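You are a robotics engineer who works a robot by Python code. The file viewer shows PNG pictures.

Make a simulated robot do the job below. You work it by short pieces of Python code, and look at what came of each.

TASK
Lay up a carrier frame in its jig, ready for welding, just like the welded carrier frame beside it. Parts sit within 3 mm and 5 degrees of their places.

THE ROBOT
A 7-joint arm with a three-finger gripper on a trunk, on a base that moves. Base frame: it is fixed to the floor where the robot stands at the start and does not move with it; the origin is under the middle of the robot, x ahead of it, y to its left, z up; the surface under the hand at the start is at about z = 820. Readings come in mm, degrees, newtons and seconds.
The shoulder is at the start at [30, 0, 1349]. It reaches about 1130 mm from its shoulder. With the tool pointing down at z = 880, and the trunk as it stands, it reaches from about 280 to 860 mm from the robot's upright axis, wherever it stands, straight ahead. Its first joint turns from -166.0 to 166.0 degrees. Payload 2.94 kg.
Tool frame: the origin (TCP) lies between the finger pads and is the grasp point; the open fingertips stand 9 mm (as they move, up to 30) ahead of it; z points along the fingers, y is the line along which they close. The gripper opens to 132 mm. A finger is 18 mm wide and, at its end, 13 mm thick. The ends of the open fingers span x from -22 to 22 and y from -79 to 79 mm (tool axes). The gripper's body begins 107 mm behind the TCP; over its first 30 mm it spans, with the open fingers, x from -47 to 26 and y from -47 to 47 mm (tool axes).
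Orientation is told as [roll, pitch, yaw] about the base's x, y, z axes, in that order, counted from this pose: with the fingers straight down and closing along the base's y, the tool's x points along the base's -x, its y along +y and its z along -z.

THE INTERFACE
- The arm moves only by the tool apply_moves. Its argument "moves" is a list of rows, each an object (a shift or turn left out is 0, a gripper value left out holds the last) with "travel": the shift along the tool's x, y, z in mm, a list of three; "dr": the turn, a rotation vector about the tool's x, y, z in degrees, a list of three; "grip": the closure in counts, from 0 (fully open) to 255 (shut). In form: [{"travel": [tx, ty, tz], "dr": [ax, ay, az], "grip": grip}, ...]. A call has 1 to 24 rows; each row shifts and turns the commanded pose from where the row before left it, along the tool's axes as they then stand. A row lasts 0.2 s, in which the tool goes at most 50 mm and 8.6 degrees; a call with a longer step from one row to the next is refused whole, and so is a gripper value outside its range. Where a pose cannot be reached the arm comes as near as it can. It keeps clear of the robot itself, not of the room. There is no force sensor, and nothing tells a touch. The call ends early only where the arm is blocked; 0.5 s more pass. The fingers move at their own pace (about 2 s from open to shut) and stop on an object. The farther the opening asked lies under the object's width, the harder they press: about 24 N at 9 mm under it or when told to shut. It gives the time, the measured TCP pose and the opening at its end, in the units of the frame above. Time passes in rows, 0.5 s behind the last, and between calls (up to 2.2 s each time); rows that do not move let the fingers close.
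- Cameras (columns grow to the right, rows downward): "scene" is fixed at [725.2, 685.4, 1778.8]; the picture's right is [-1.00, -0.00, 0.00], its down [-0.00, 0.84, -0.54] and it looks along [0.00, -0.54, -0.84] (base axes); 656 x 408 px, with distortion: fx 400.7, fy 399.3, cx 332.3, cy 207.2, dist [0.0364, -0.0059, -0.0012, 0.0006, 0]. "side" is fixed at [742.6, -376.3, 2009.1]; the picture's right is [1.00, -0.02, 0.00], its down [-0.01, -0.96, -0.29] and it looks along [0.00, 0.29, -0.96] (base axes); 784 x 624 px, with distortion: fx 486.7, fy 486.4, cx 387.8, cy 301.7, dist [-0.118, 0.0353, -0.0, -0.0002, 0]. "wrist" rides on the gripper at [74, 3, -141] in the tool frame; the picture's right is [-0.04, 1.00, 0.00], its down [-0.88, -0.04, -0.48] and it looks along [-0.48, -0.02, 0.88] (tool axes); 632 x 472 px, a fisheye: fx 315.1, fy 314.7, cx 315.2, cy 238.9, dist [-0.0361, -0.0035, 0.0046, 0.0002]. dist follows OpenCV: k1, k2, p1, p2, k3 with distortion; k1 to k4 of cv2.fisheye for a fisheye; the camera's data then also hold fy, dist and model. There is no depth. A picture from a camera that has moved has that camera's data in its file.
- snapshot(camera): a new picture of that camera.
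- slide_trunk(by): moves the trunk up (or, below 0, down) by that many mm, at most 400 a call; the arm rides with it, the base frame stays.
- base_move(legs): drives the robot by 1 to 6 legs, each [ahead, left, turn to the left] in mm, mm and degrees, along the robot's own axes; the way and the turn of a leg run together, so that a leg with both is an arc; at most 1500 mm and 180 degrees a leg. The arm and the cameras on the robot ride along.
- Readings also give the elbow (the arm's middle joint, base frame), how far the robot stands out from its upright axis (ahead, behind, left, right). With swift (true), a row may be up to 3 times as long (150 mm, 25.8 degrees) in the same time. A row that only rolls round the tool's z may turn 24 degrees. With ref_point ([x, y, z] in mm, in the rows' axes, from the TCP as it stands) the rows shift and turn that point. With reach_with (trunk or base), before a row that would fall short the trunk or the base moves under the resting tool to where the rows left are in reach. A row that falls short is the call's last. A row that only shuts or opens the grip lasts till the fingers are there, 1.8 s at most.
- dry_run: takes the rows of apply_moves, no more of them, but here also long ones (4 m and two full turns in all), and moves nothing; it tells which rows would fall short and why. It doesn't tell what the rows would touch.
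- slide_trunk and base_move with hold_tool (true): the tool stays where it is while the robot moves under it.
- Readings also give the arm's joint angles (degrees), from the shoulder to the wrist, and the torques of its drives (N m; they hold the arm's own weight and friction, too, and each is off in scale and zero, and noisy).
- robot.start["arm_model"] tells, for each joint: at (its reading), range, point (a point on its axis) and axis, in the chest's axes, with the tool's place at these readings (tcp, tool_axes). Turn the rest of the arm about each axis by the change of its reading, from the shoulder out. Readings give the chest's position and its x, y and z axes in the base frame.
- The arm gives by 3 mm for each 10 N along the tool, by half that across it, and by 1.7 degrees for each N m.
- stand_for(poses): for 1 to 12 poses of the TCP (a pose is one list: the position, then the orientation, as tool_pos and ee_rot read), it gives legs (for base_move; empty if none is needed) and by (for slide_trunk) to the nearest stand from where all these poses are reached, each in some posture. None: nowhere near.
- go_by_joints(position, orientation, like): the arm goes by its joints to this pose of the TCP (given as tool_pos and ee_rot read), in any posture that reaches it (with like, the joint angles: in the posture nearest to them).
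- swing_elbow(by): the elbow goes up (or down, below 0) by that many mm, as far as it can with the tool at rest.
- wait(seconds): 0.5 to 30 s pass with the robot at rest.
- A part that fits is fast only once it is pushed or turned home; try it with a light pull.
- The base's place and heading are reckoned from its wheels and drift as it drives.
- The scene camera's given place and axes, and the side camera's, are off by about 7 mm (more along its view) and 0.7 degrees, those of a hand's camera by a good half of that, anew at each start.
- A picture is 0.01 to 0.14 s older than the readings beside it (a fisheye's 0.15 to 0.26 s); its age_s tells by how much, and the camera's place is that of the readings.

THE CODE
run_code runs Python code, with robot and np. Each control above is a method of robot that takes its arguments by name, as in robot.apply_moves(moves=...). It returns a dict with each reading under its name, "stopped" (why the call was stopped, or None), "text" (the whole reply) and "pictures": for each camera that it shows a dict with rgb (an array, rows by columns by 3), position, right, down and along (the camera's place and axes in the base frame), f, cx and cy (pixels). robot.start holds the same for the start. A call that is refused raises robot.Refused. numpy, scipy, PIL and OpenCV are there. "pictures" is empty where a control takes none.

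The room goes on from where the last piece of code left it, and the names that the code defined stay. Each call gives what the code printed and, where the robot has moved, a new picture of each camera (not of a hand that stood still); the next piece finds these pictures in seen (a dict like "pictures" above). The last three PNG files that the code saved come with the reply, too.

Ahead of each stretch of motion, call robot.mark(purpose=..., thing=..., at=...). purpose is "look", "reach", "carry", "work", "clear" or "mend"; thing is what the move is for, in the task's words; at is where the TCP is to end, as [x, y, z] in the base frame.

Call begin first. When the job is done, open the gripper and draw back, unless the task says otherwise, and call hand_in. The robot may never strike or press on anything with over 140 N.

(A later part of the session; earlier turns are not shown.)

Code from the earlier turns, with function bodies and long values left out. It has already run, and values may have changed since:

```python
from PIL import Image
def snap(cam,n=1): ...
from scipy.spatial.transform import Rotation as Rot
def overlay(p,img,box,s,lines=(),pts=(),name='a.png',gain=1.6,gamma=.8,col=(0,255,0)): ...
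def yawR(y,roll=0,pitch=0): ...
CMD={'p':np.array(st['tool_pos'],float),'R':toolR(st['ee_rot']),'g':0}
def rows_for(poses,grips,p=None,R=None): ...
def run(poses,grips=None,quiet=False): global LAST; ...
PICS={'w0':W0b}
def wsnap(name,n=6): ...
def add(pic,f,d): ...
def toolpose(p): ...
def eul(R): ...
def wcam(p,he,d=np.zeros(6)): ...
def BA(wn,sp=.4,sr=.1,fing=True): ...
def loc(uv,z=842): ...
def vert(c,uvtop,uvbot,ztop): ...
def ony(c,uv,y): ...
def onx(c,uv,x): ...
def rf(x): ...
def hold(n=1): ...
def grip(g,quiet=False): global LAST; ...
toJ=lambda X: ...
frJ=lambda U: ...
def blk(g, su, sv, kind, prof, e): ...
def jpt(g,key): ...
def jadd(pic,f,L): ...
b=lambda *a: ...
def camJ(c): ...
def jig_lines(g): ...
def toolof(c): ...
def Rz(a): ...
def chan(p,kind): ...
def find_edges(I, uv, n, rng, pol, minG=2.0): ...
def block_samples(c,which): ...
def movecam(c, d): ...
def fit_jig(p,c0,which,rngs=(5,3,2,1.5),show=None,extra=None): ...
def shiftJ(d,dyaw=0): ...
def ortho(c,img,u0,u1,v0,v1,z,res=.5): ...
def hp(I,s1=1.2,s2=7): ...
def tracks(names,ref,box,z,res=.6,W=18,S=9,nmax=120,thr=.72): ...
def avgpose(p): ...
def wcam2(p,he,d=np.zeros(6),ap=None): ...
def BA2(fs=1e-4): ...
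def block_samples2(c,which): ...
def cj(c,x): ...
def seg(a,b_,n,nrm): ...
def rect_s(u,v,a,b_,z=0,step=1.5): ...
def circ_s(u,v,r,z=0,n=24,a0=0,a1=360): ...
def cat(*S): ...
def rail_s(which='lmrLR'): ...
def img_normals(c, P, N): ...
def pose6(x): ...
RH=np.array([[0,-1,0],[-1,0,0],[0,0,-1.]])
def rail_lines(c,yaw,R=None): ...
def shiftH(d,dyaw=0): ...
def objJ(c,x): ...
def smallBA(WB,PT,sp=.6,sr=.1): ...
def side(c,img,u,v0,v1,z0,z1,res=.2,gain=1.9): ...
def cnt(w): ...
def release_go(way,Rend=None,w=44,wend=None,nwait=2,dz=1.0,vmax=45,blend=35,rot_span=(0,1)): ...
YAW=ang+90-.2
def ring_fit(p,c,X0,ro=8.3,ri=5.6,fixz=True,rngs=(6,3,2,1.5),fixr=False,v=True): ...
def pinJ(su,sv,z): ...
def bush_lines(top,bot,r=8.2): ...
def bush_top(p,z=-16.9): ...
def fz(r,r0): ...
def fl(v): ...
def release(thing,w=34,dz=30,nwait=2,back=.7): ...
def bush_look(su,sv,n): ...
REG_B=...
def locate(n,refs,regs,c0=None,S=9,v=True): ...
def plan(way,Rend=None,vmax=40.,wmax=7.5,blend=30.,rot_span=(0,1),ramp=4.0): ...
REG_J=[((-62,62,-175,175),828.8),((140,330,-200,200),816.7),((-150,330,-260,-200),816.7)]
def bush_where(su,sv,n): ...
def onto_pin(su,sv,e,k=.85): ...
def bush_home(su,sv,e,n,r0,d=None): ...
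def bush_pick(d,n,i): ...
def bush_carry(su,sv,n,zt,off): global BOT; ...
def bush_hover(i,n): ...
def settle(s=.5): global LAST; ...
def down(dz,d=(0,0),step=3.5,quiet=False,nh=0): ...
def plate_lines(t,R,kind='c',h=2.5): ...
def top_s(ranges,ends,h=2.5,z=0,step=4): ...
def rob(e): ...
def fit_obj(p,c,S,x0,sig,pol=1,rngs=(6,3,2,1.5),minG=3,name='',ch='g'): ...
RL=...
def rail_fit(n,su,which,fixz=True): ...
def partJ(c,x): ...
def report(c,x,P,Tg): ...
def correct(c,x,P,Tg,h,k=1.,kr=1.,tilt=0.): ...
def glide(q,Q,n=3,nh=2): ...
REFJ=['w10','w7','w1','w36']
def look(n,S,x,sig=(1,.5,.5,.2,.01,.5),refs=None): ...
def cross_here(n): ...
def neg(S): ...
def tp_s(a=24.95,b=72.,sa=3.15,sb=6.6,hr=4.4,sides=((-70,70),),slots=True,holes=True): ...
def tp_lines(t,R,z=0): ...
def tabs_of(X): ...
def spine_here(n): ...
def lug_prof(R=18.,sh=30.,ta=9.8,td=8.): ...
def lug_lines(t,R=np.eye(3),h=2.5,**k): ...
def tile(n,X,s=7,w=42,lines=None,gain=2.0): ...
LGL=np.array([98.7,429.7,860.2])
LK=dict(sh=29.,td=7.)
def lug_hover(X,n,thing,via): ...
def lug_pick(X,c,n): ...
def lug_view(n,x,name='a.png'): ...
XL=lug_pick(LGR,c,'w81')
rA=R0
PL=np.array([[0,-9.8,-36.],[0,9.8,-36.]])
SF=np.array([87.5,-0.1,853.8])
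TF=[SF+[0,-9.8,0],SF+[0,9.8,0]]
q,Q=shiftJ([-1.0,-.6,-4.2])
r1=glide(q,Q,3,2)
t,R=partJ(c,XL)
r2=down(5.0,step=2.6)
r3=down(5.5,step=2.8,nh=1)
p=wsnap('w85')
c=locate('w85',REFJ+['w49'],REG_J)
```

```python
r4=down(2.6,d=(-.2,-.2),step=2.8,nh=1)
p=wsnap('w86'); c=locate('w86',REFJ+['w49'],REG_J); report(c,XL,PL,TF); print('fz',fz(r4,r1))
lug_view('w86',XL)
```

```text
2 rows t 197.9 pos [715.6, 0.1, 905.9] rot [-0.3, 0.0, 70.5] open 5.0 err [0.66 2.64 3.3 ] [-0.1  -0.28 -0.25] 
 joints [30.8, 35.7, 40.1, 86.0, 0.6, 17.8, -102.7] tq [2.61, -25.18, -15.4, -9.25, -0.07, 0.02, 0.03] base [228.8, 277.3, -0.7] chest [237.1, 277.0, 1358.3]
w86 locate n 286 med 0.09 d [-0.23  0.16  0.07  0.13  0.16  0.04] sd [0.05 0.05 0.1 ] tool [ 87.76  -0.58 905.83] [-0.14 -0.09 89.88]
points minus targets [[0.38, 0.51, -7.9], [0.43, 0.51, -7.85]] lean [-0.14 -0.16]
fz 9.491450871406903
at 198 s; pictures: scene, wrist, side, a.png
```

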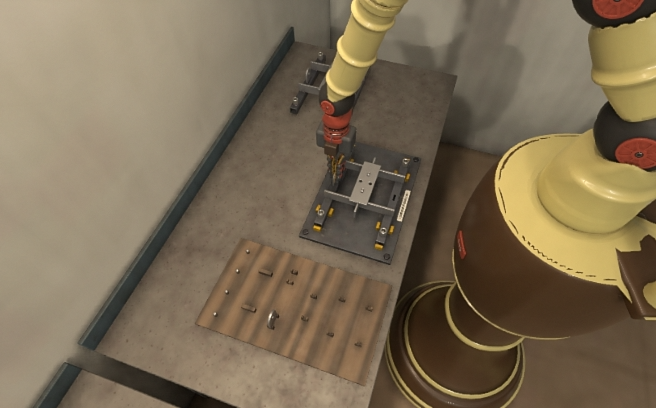

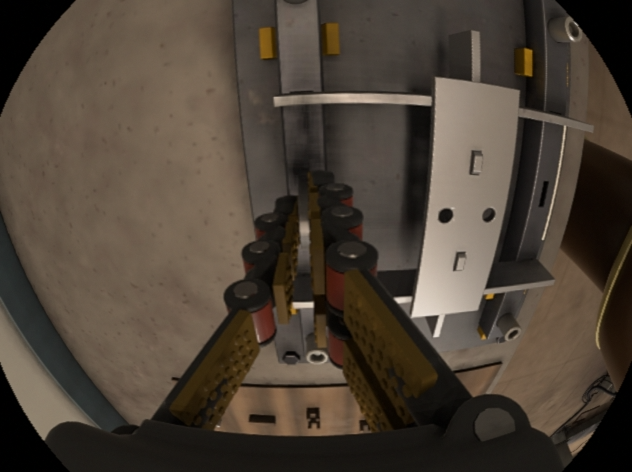

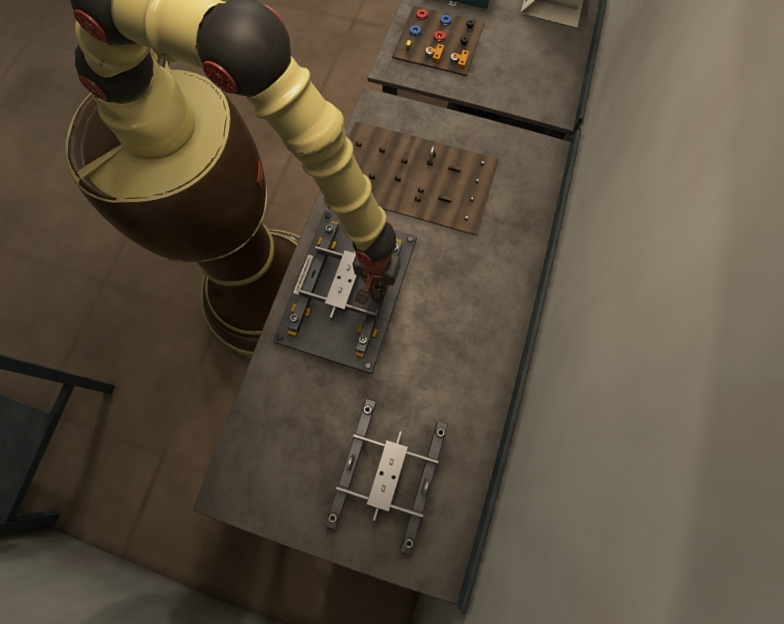

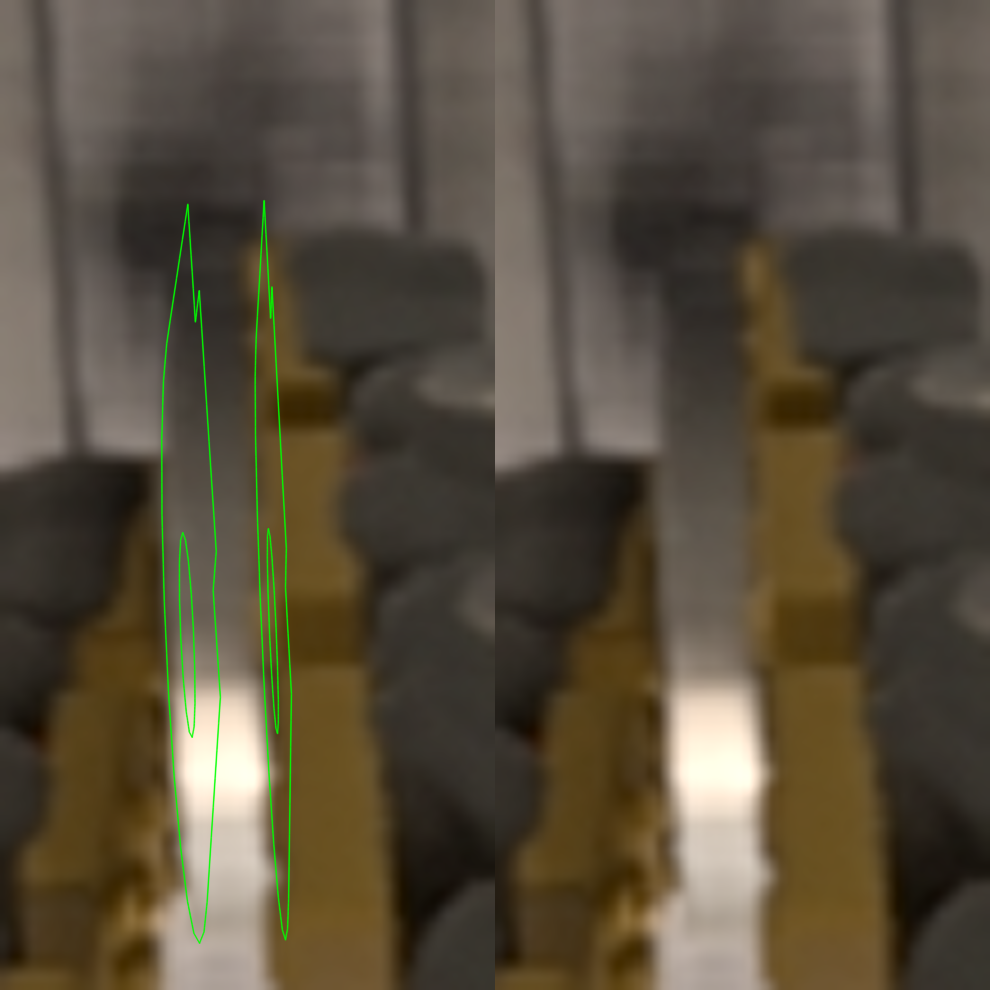

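```python
r=release('first lifting lug',w=26,dz=46,nwait=3,back=1.2)
p=wsnap('w87'); c=locate('w87',REFJ+['w49'],REG_J)
LF=SF+[0,0,28.1]
Image.fromarray(np.hstack([tile('w87',LF,7,48,lug_lines(LF,**LK),1.6),tile('w87',LF,7,48,[],1.6)])).save('a.png')
s=snap('side',4); s2=snap('scene',4)
A=Image.fromarray(np.clip(s['avg'][200:570,270:470]*1.3,0,255).astype(np.uint8)).resize((600,1110),Image.BICUBIC); A.save('b.png')
```

```text
8 rows t 199.8 pos [714.4, 0.5, 948.8] rot [-0.2, 0.0, 70.5] open 26.2 err [-0.54  3.04 -1.  ] [-0.07 -0.19 -0.25] 
 joints [30.8, 30.5, 39.1, 89.3, 0.6, 20.6, -102.6] tq [2.14, -28.48, -18.31, -10.19, 0.06, 0.21, -0.04] base [228.8, 277.3, -0.7] chest [236.5, 276.7, 1359.4]
w87 locate n 253 med 0.10 d [ 0.12 -0.36 -1.46 -0.02  0.08  0.03] sd [0.08 0.07 0.12] tool [ 86.5   -0.54 947.17] [-0.16  0.01 89.84]
at 200 s; pictures: scene, wrist, side, a.png, b.png
```

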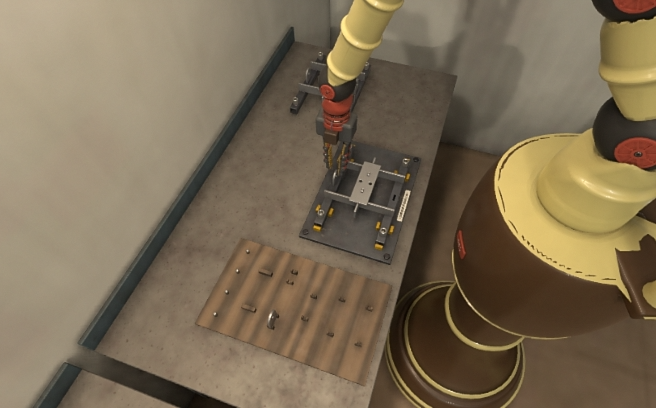

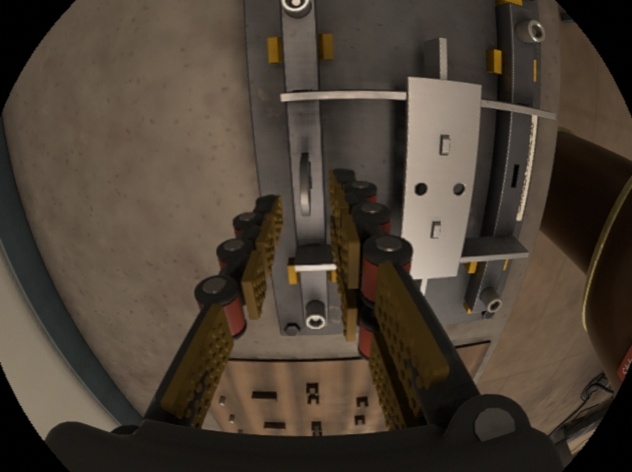

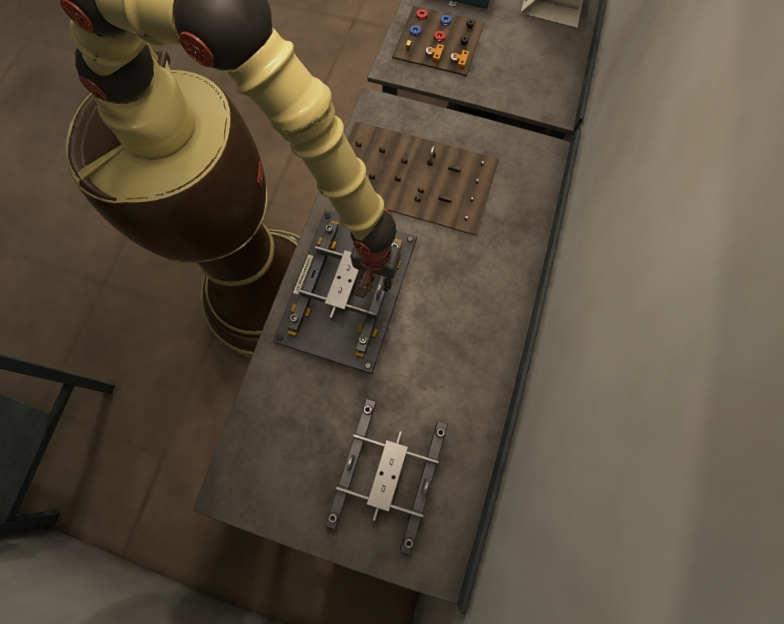

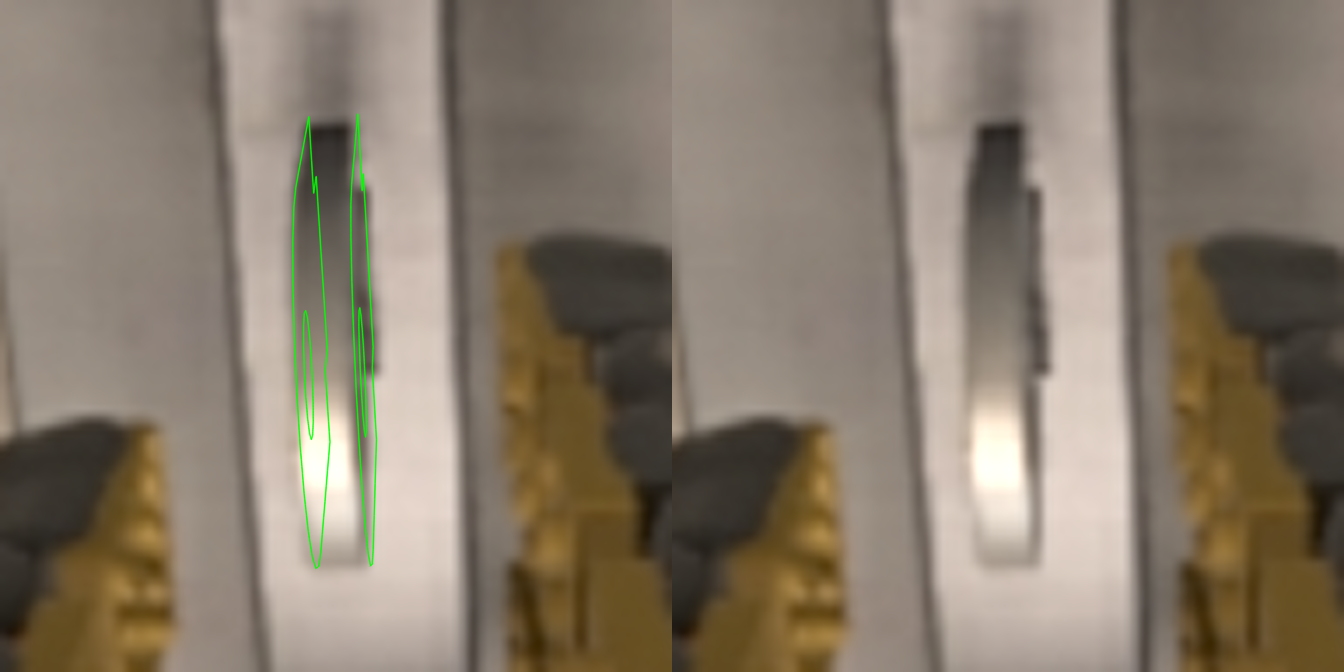

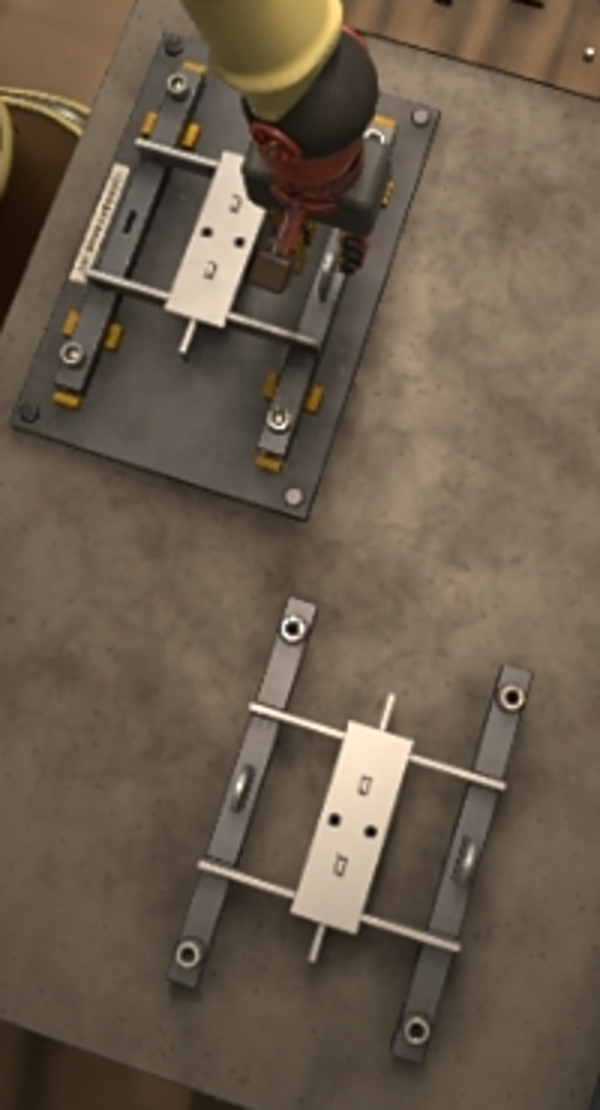

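```python
c=lug_hover(LGL,'w88','second lifting lug',frJ([91,90,953]))
```

```text
20 rows t 204.5 pos [866.8, 401.7, 923.6] rot [-0.2, 0.1, 70.5] open 26.2 err [-1.26  0.83  4.9 ] [-0.16 -0.16 -0.1 ] 
 joints [-12.4, 41.1, 34.3, 75.6, -0.1, 28.4, -58.8] tq [2.21, -33.05, -20.22, -12.19, 0.15, 0.13, 0.0] base [228.8, 277.3, -0.7] chest [238.5, 280.6, 1351.8]
w88 locate n 374 med 0.09 d [-0.67  1.73 -0.27  0.11 -0.07 -0.04] sd [0.04 0.03 0.03] tool [ 96.53 429.81 922.3 ] [-0.32 -0.02 89.78]
lug from tcp [  2.17  -0.11 -62.1 ]
at 205 s; pictures: scene, wrist, side, a.png
```

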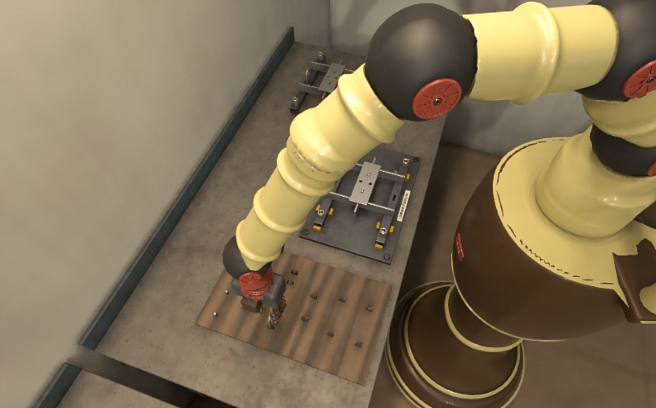

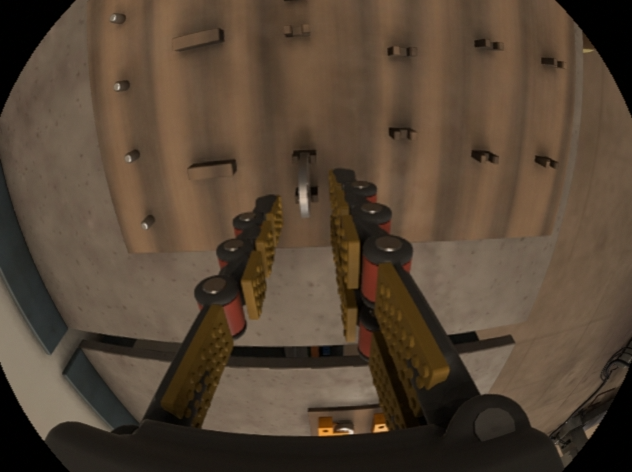

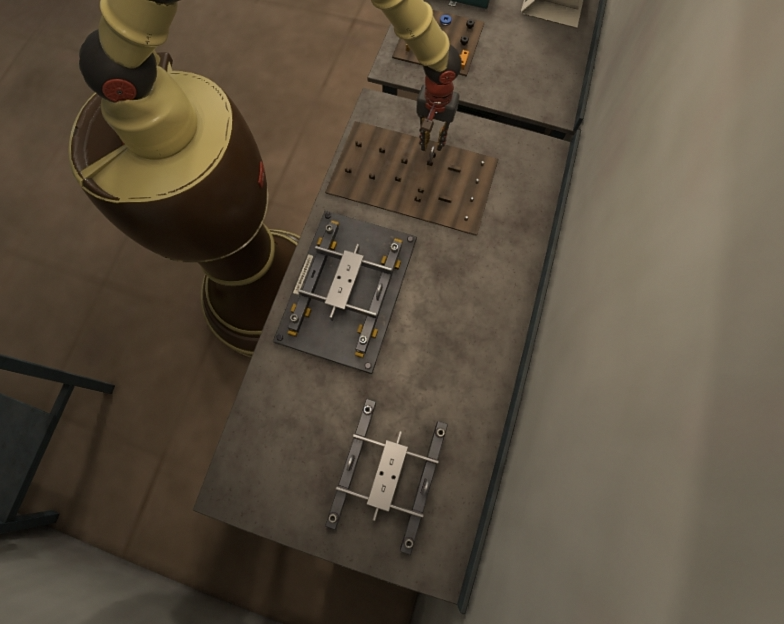

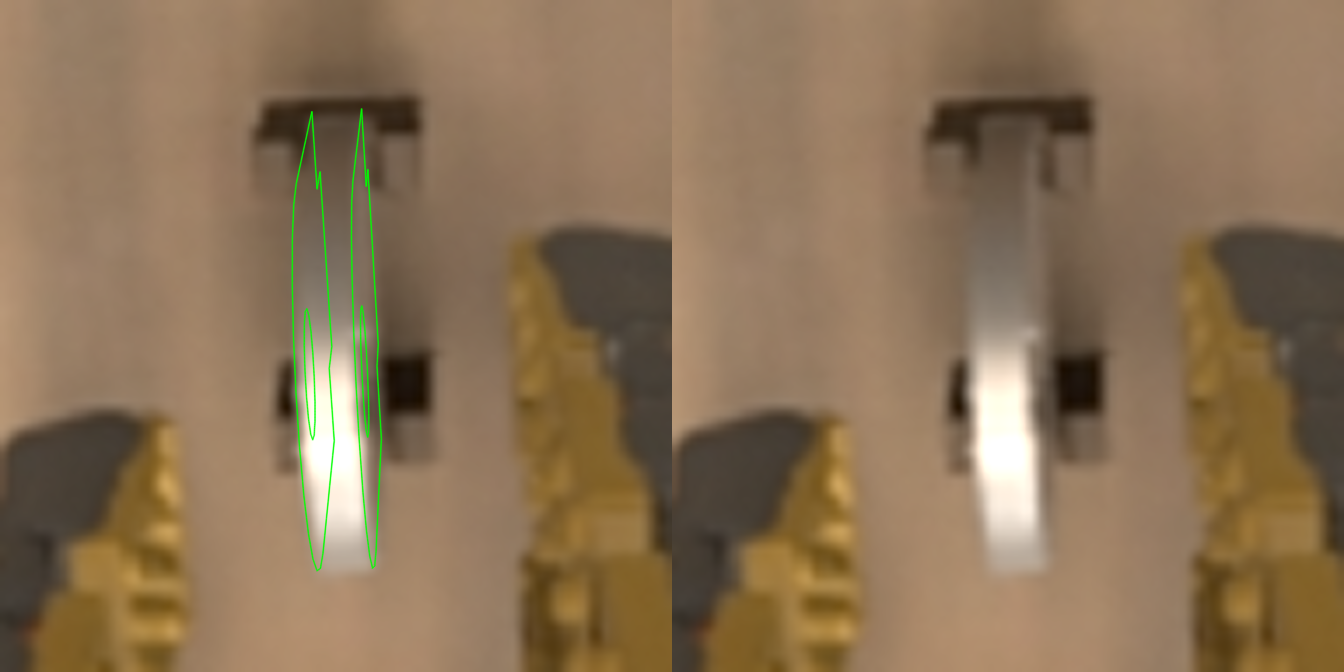

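```python
XL2=lug_pick(LGL,c,'w89'); print(XL2)
```

```text
8 rows t 206.2 pos [870.0, 402.1, 883.3] rot [-0.4, -0.1, 70.5] open 20.0 err [0.7  1.73 2.2 ] [-0.04 -0.41 -0.1 ] 
 joints [-12.2, 45.8, 34.6, 72.5, 0.0, 26.3, -59.0] tq [1.91, -34.2, -19.75, -11.6, 0.03, 0.03, 0.02] base [228.8, 277.3, -0.7] chest [238.7, 280.7, 1351.8]
w89 locate n 455 med 0.11 d [-0.58  0.02 -0.17  0.07 -0.02 -0.05] sd [0.03 0.02 0.02] tool [100.97 429.26 882.58] [-0.45 -0.19 89.75]
lug in hand frame [ -2.45   0.36 -22.36]
OFF
None
at 206 s; pictures: scene, wrist, side
```

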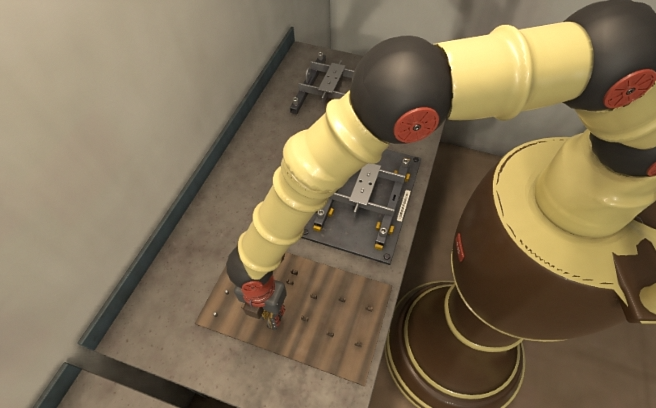

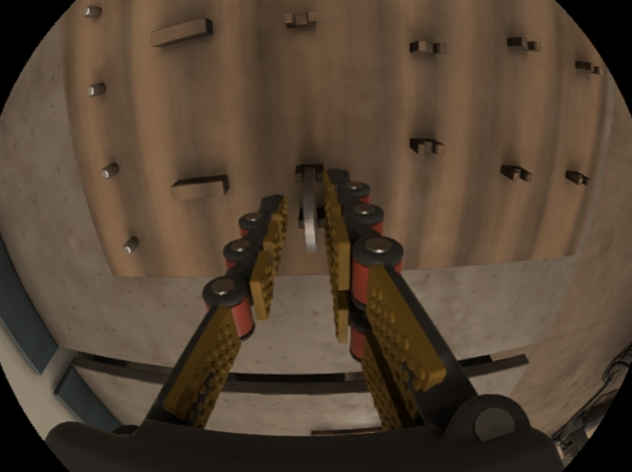

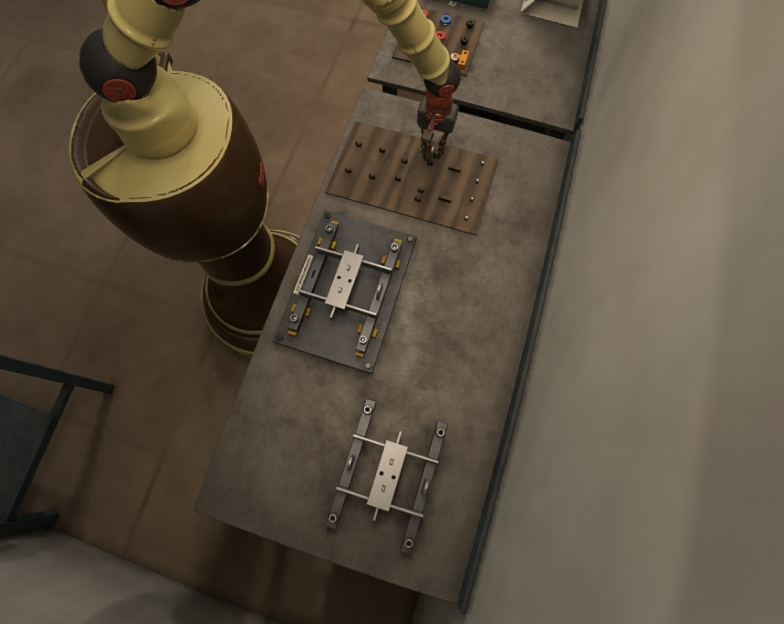

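```python
q,Q=shiftJ([-2.1,0,0.6]); r=run([(q,Q)]*2,cnt(14))
r=grip(255); r=run(hold(1),quiet=True)
n='w89g'; p=wsnap(n); c=locate(n,['w12','w64','w72','w80'],REG_B); pt,Rt=toolof(c); h=RH@Rt.T@(LGL-pt); print('lug in hand frame',h)
o=Rot.from_matrix(RH@Rt.T).as_euler('xyz',degrees=True); XL2=np.r_[0,h[1],h[2],o[0],0,0]; print(XL2)
lug_view(n,XL2)
```

```text
2 rows t 207.1 pos [868.3, 401.0, 884.0] rot [-0.4, 0.0, 70.4] open 13.9 err [ 0.98 -0.06  2.3 ] [-0.13 -0.38 -0.2 ] 
 joints [-12.3, 45.6, 34.7, 72.8, -0.2, 26.3, -58.8] tq [1.93, -33.43, -20.07, -12.14, 0.05, 0.17, 0.03] base [228.8, 277.3, -0.7] chest [238.8, 280.6, 1351.8]
grip 255 t 208.3 open 4.8 [868.4, 400.9, 884.1] [-0.3, 0.0, 70.4] None
w89g locate n 461 med 0.10 d [-0.76  1.07 -0.34  0.05 -0.05  0.01] sd [0.03 0.02 0.02] tool [ 98.57 428.53 882.91] [-0.31  0.03 89.75]
lug in hand frame [ -0.     1.19 -22.71]
[  0.     1.19 -22.71   0.03   0.     0.  ]
at 209 s; pictures: scene, wrist, side, a.png
```

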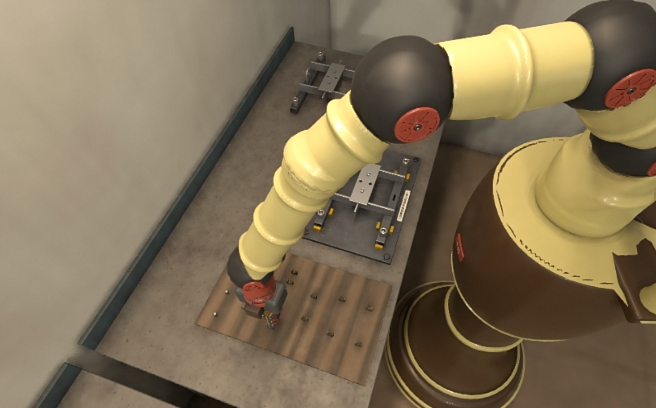

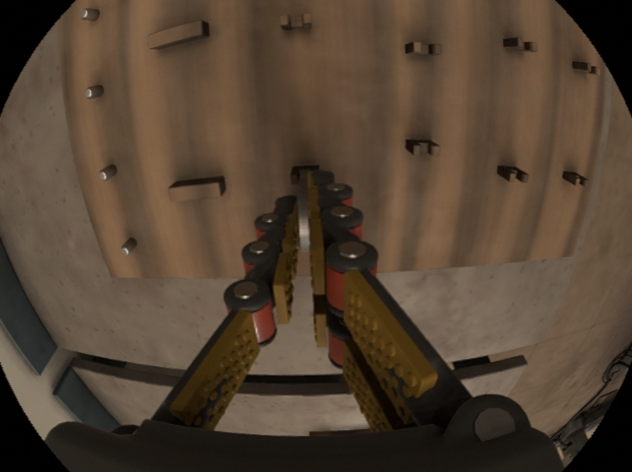

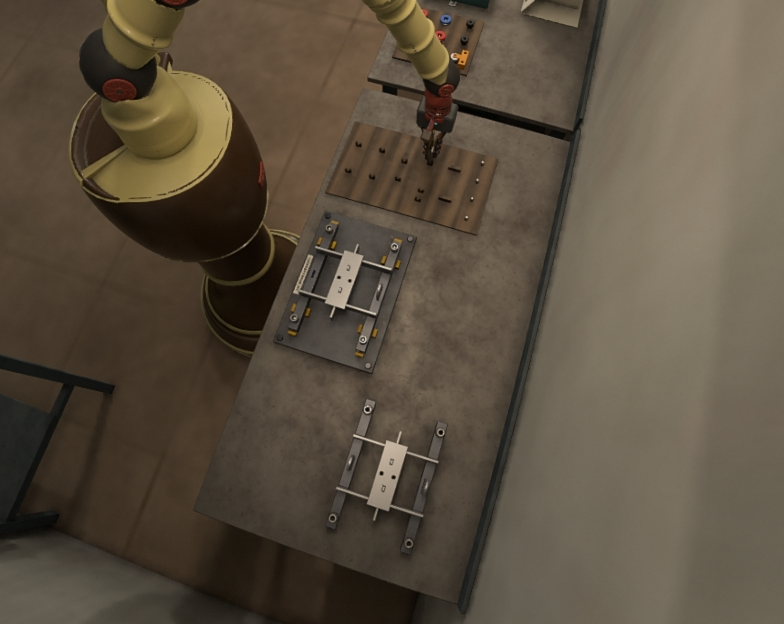

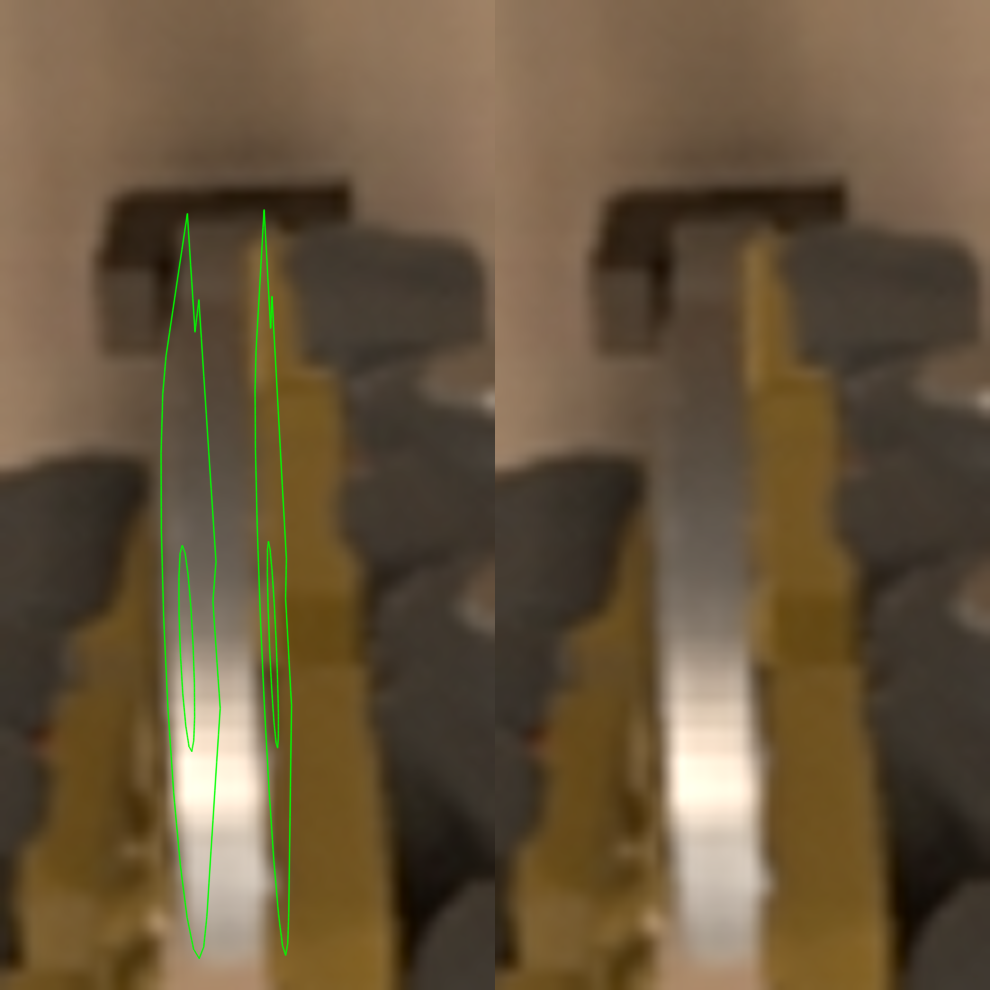

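```python
SN=np.array([-87.85,0.15,853.8]); TN=[SN+[0,-9.8,0],SN+[0,9.8,0]]
tgJ=SN+[0,-XL2[1],36-XL2[2]+6.5]-np.array([0.0,2.4,1.0])
p0=toJ(CMD['p'])
way=[frJ([p0[0],p0[1],955]),frJ([tgJ[0]+2,tgJ[1]+6,968]),frJ(tgJ)]
poses=plan(way,yawR(YAW+.3),vmax=38,blend=32,ramp=5.5)
print(np.array([toJ(p) for p,_ in poses]).round(0).tolist(),len(poses))
d=robot.dry_run(moves=rows_for(poses,[255]*len(poses))); print(d['text'][:400])
robot.mark(purpose='carry',thing='second lifting lug',at=fl(frJ(SN+[0,-XL2[1],28.1-XL2[2]])))
ok=('short' not in d['text']) or ('no row' in d['text'].lower()) or ('none' in d['text'].lower())
print(ok)
if ok:
    rA=run(poses+[poses[-1]]*3,255)
    p=wsnap('w90'); c=locate('w90',REFJ+['w49'],REG_J)
    report(c,XL2,PL,TN)
    lug_view('w90',XL2)
    t,R=partJ(c,XL2)
    overlay(c,p['avg'],(255,110,365,250),7,list(RL)+lug_lines(t,R,**LK),name='b.png',gain=1.8)
```

```text
[[99.0, 427.0, 894.0], [99.0, 427.0, 921.0], [93.0, 414.0, 952.0], [78.0, 380.0, 956.0], [63.0, 346.0, 958.0], [48.0, 311.0, 959.0], [33.0, 277.0, 960.0], [19.0, 243.0, 961.0], [4.0, 209.0, 962.0], [-11.0, 174.0, 963.0], [-26.0, 140.0, 964.0], [-41.0, 106.0, 965.0], [-56.0, 72.0, 966.0], [-71.0, 38.0, 967.0], [-82.0, 11.0, 962.0], [-87.0, -0.0, 943.0], [-87.0, -2.0, 929.0], [-88.0, -3.0, 921.0], [-88.0, -3.0, 918.0]] 19
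every row is in reach
True
22 rows t 213.8 pos [551.4, 59.3, 917.8] rot [-0.3, 0.0, 70.4] open 4.8 err [ 2.77  2.88 -0.21] [-0.1  -0.28 -0.35] 
 joints [36.5, 18.4, 52.5, 106.2, 2.6, 2.5, -110.4] tq [2.14, -21.95, -14.49, -6.66, -0.03, 0.19, 0.08] base [228.8, 277.3, -0.7] chest [235.7, 275.8, 1351.2]
w90 locate n 234 med 0.06 d [ 0.27 -1.1   0.61 -0.07  0.12  0.03] sd [0.11 0.16 0.18] tool [-87.26  -1.01 918.4 ] [-0.21  0.05 89.79]
points minus targets [[0.77, -0.0, 5.89], [0.84, -0.0, 5.88]] lean [-0.21  0.02]
at 214 s; pictures: scene, wrist, side, a.png, b.png
```

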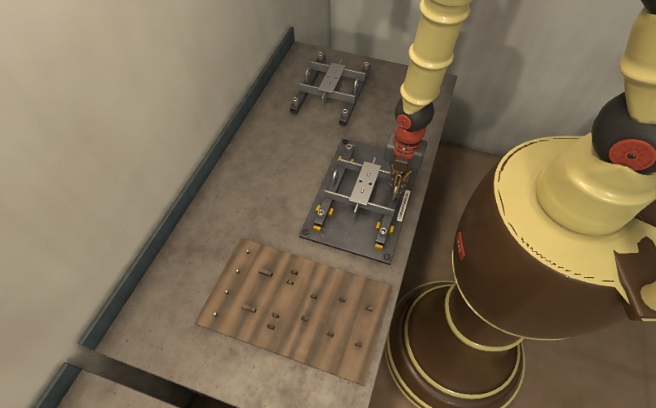

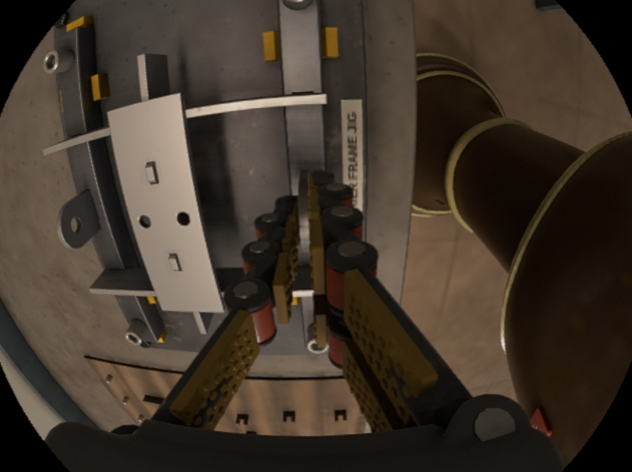

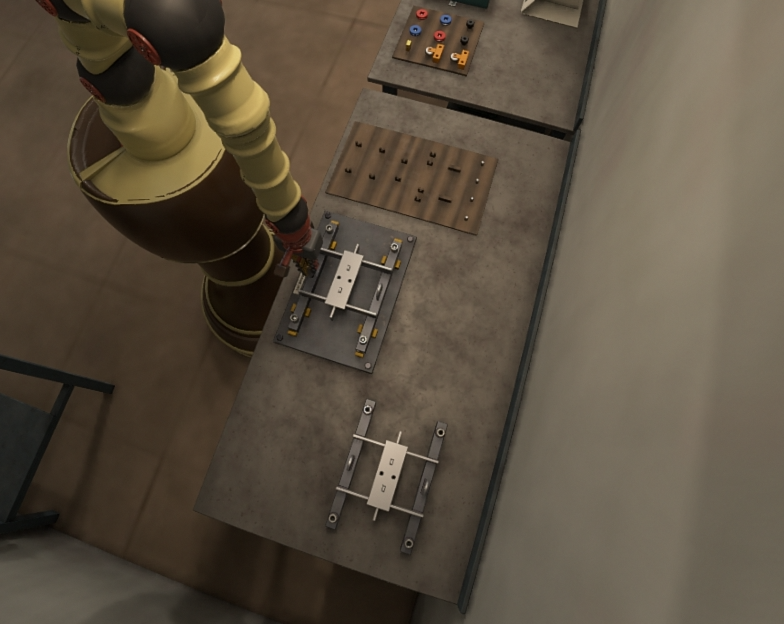

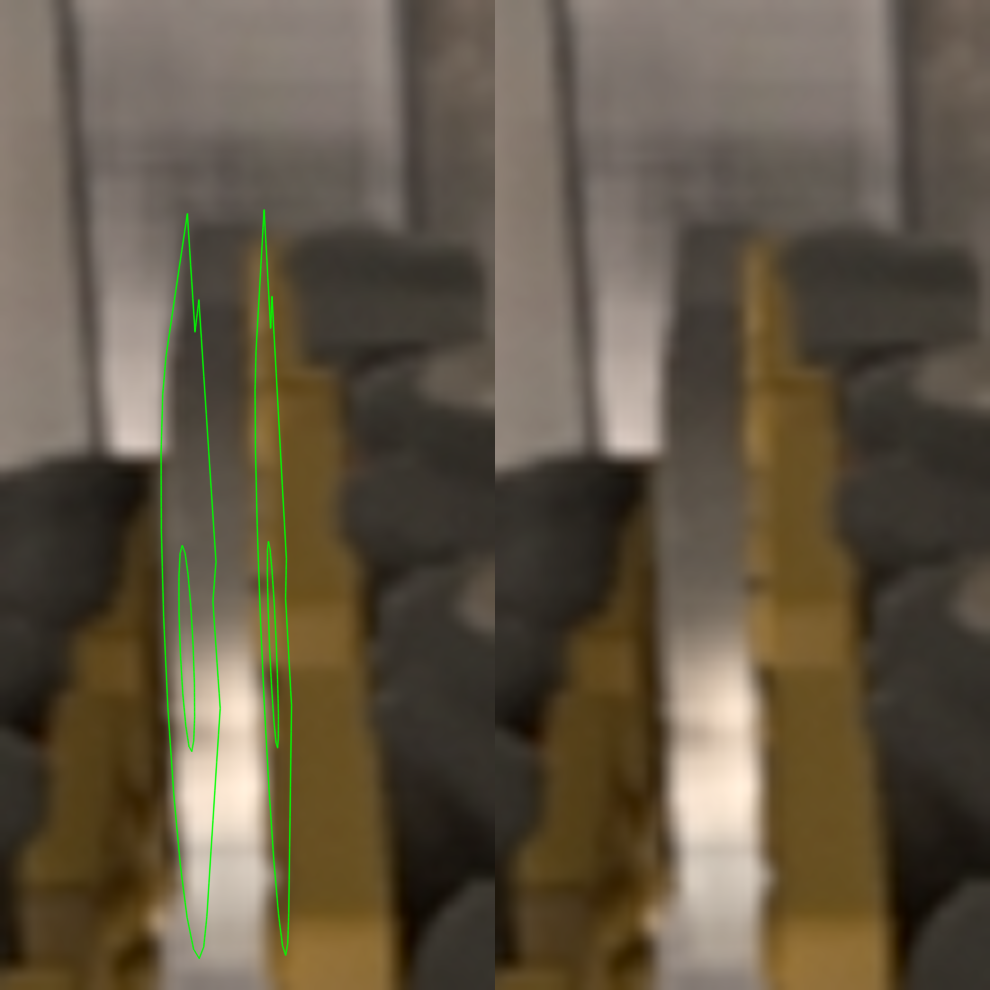

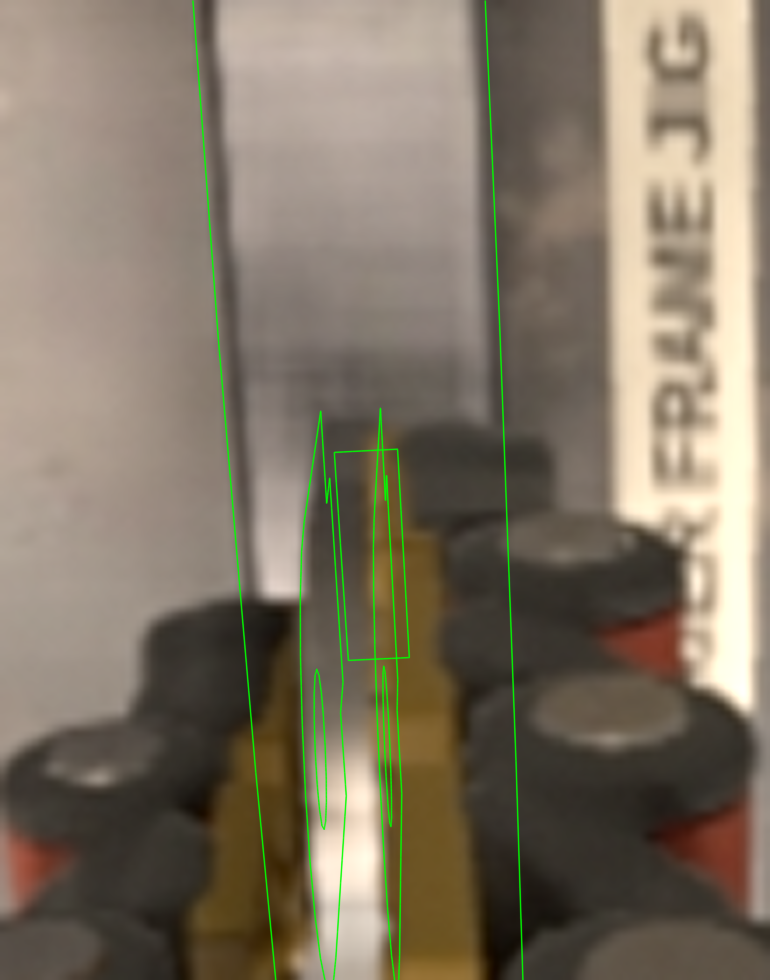

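```python
q,Q=shiftJ([-.7,0,-4.8]); r1=glide(q,Q,3,2)
p=wsnap('w91'); c=locate('w91',REFJ+['w49'],REG_J); report(c,XL2,PL,TN); print('fz',fz(r1,rA))
t,R=partJ(c,XL2)
overlay(c,p['avg'],(255,110,365,250),7,list(RL)+lug_lines(t,R,**LK),name='b.png',gain=1.8)
for n in ['w83','w84','w85','w90','w91']:
    I=PICS[n]['avg'].mean(2); pr=I[160:167,275:335].mean(0)
    o=[]
    for a,b_ in((5,20),(42,56)):
        k=a+np.argmin(pr[a:b_]); o.append(275+k+.5*(pr[k-1]-pr[k+1])/(pr[k-1]-2*pr[k]+pr[k+1]))
    print(n,np.round(o,2),round(np.mean(o),2))
```

```text
5 rows t 214.8 pos [548.2, 60.1, 912.1] rot [-0.3, 0.0, 70.4] open 4.8 err [ 0.23  3.45 -1.11] [-0.1  -0.28 -0.35] 
 joints [36.6, 18.8, 53.2, 105.7, 3.1, 1.9, -111.0] tq [1.73, -21.39, -14.21, -6.34, -0.05, -0.01, 0.07] base [228.8, 277.3, -0.7] chest [235.6, 275.8, 1351.2]
w91 locate n 206 med 0.07 d [ 0.47 -0.    0.47 -0.06  0.01  0.04] sd [0.13 0.17 0.22] tool [-89.74  -0.03 912.45] [-0.21  0.08 89.78]
points minus targets [[-1.7, 0.95, -0.05], [-1.63, 0.95, -0.07]] lean [-0.21  0.04]
fz 1.578370342051456
w83 [286.14 324.15] 305.15
w84 [295.61 324.58] 310.1
w85 [295.71 325.35] 310.53
w90 [288.12 325.81] 306.97
w91 [283.1  322.24] 302.67
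at 215 s; pictures: scene, wrist, side, b.png
```

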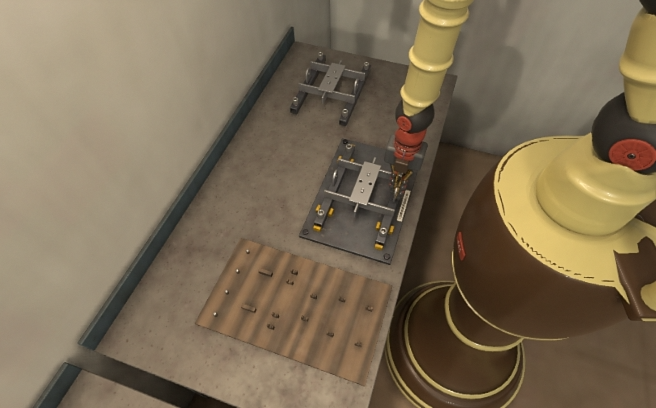

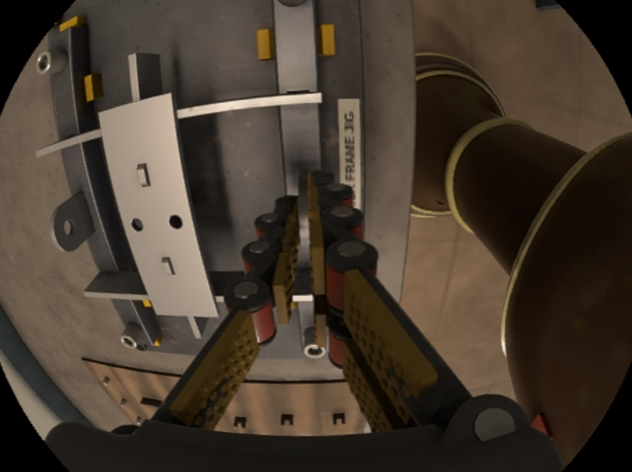

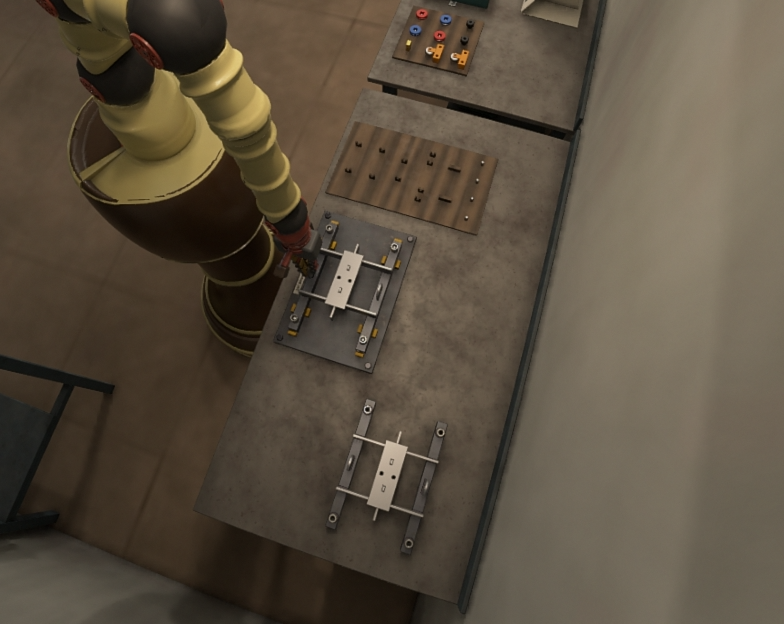

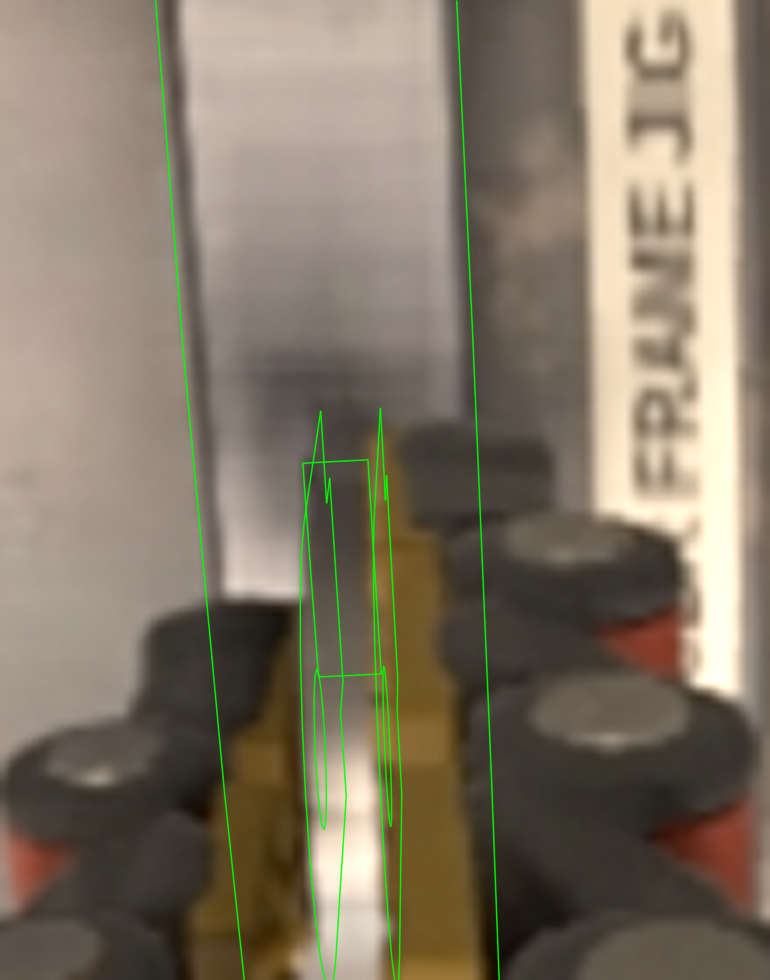

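```python
q,Q=shiftJ([1.4,-.7,.2]); r2=glide(q,Q,1,2)
p=wsnap('w92'); c=locate('w92',REFJ+['w49'],REG_J); report(c,XL2,PL,TN); print('fz',fz(r2,rA))
def railmid(n):
    I=PICS[n]['avg'].mean(2); pr=I[145:152,275:335].mean(0); o=[]
    for a,b_ in((4,16),(42,56)):
        k=a+np.argmin(pr[a:b_]); o.append(275+k+.5*(pr[k-1]-pr[k+1])/(pr[k-1]-2*pr[k]+pr[k+1]))
    print(n,np.round(o,2),round(np.mean(o),2))
for n in ['w83','w84','w85','w86','w90','w91','w92']: railmid(n)
```

```text
3 rows t 215.5 pos [548.4, 57.9, 912.8] rot [-0.3, 0.0, 70.4] open 4.8 err [-0.66  2.37 -0.61] [-0.1  -0.28 -0.35] 
 joints [36.6, 18.8, 53.2, 105.5, 3.3, 2.2, -111.2] tq [2.02, -22.02, -14.22, -6.09, 0.07, 0.03, 0.02] base [228.8, 277.3, -0.7] chest [235.7, 275.7, 1351.2]
w92 locate n 215 med 0.07 d [ 0.05  0.69  0.43 -0.03  0.09  0.1 ] sd [0.09 0.14 0.18] tool [-88.28  -0.47 912.89] [-0.19  0.07 89.81]
points minus targets [[-0.26, 0.51, 0.38], [-0.2, 0.51, 0.37]] lean [-0.19  0.04]
fz -0.1965878160771586
w83 [284.91 323.58] 304.25
w84 [284.87 324.2 ] 304.54
w85 [284.38 324.91] 304.64
w86 [284.17 324.86] 304.52
w90 [286.94 325.74] 306.34
w91 [281.77 322.17] 301.97
w92 [284.22 324.43] 304.32
at 216 s; pictures: scene, wrist, side
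```

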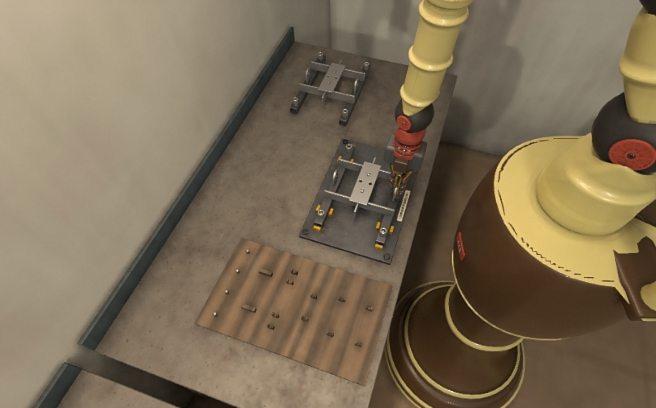

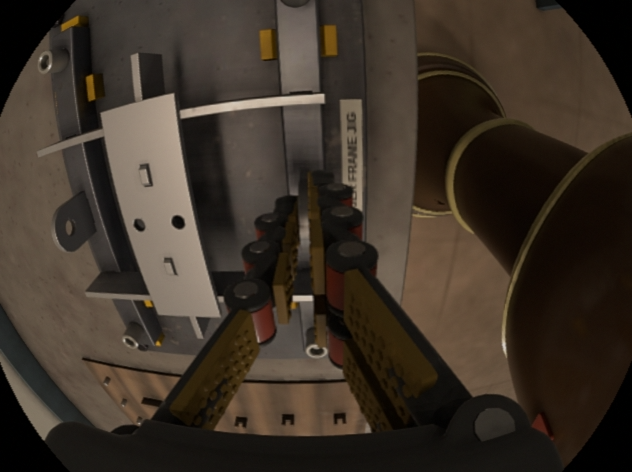

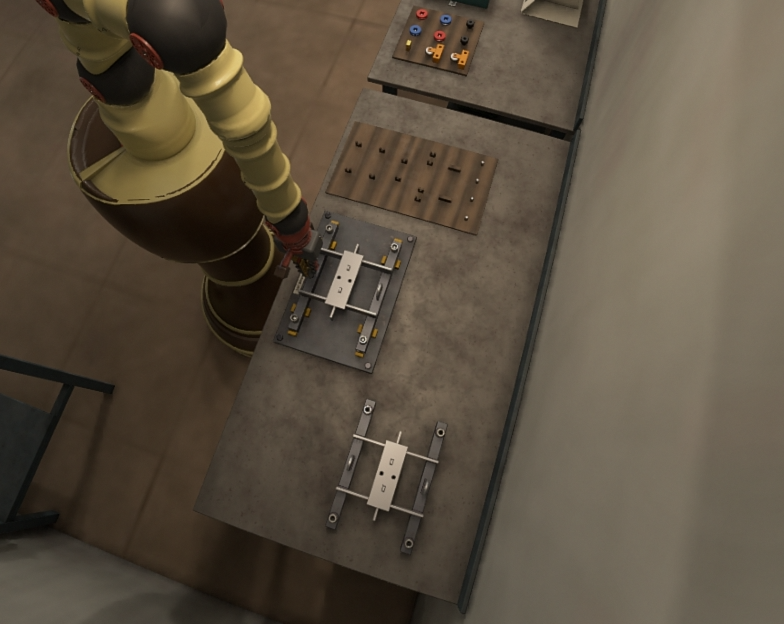

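```python
r3=down(4.0,d=(0,-.2),step=2.1,nh=1)
p=wsnap('w93'); c=locate('w93',REFJ+['w49'],REG_J); report(c,XL2,PL,TN); print('fz',fz(r3,r2)); railmid('w93')
lug_view('w93',XL2)
```

```text
3 rows t 216.2 pos [547.9, 57.6, 908.5] rot [-0.3, 0.0, 70.5] open 4.8 err [-1.09  2.26 -0.91] [-0.1  -0.28 -0.25] 
 joints [36.8, 19.2, 53.7, 104.9, 3.6, 1.9, -111.7] tq [2.3, -21.99, -14.71, -6.23, -0.06, -0.02, 0.11] base [228.8, 277.3, -0.7] chest [235.9, 275.7, 1351.2]
w93 locate n 195 med 0.07 d [0.7  1.76 1.46 0.   0.11 0.01] sd [0.14 0.18 0.22] tool [-88.25  -0.95 909.5 ] [-0.19  0.06 89.79]
points minus targets [[-0.24, 0.04, -3.01], [-0.17, 0.04, -3.02]] lean [-0.19  0.03]
fz 0.08434723967339762
w93 [283.65 324.53] 304.09
at 216 s; pictures: scene, wrist, side, a.png
```

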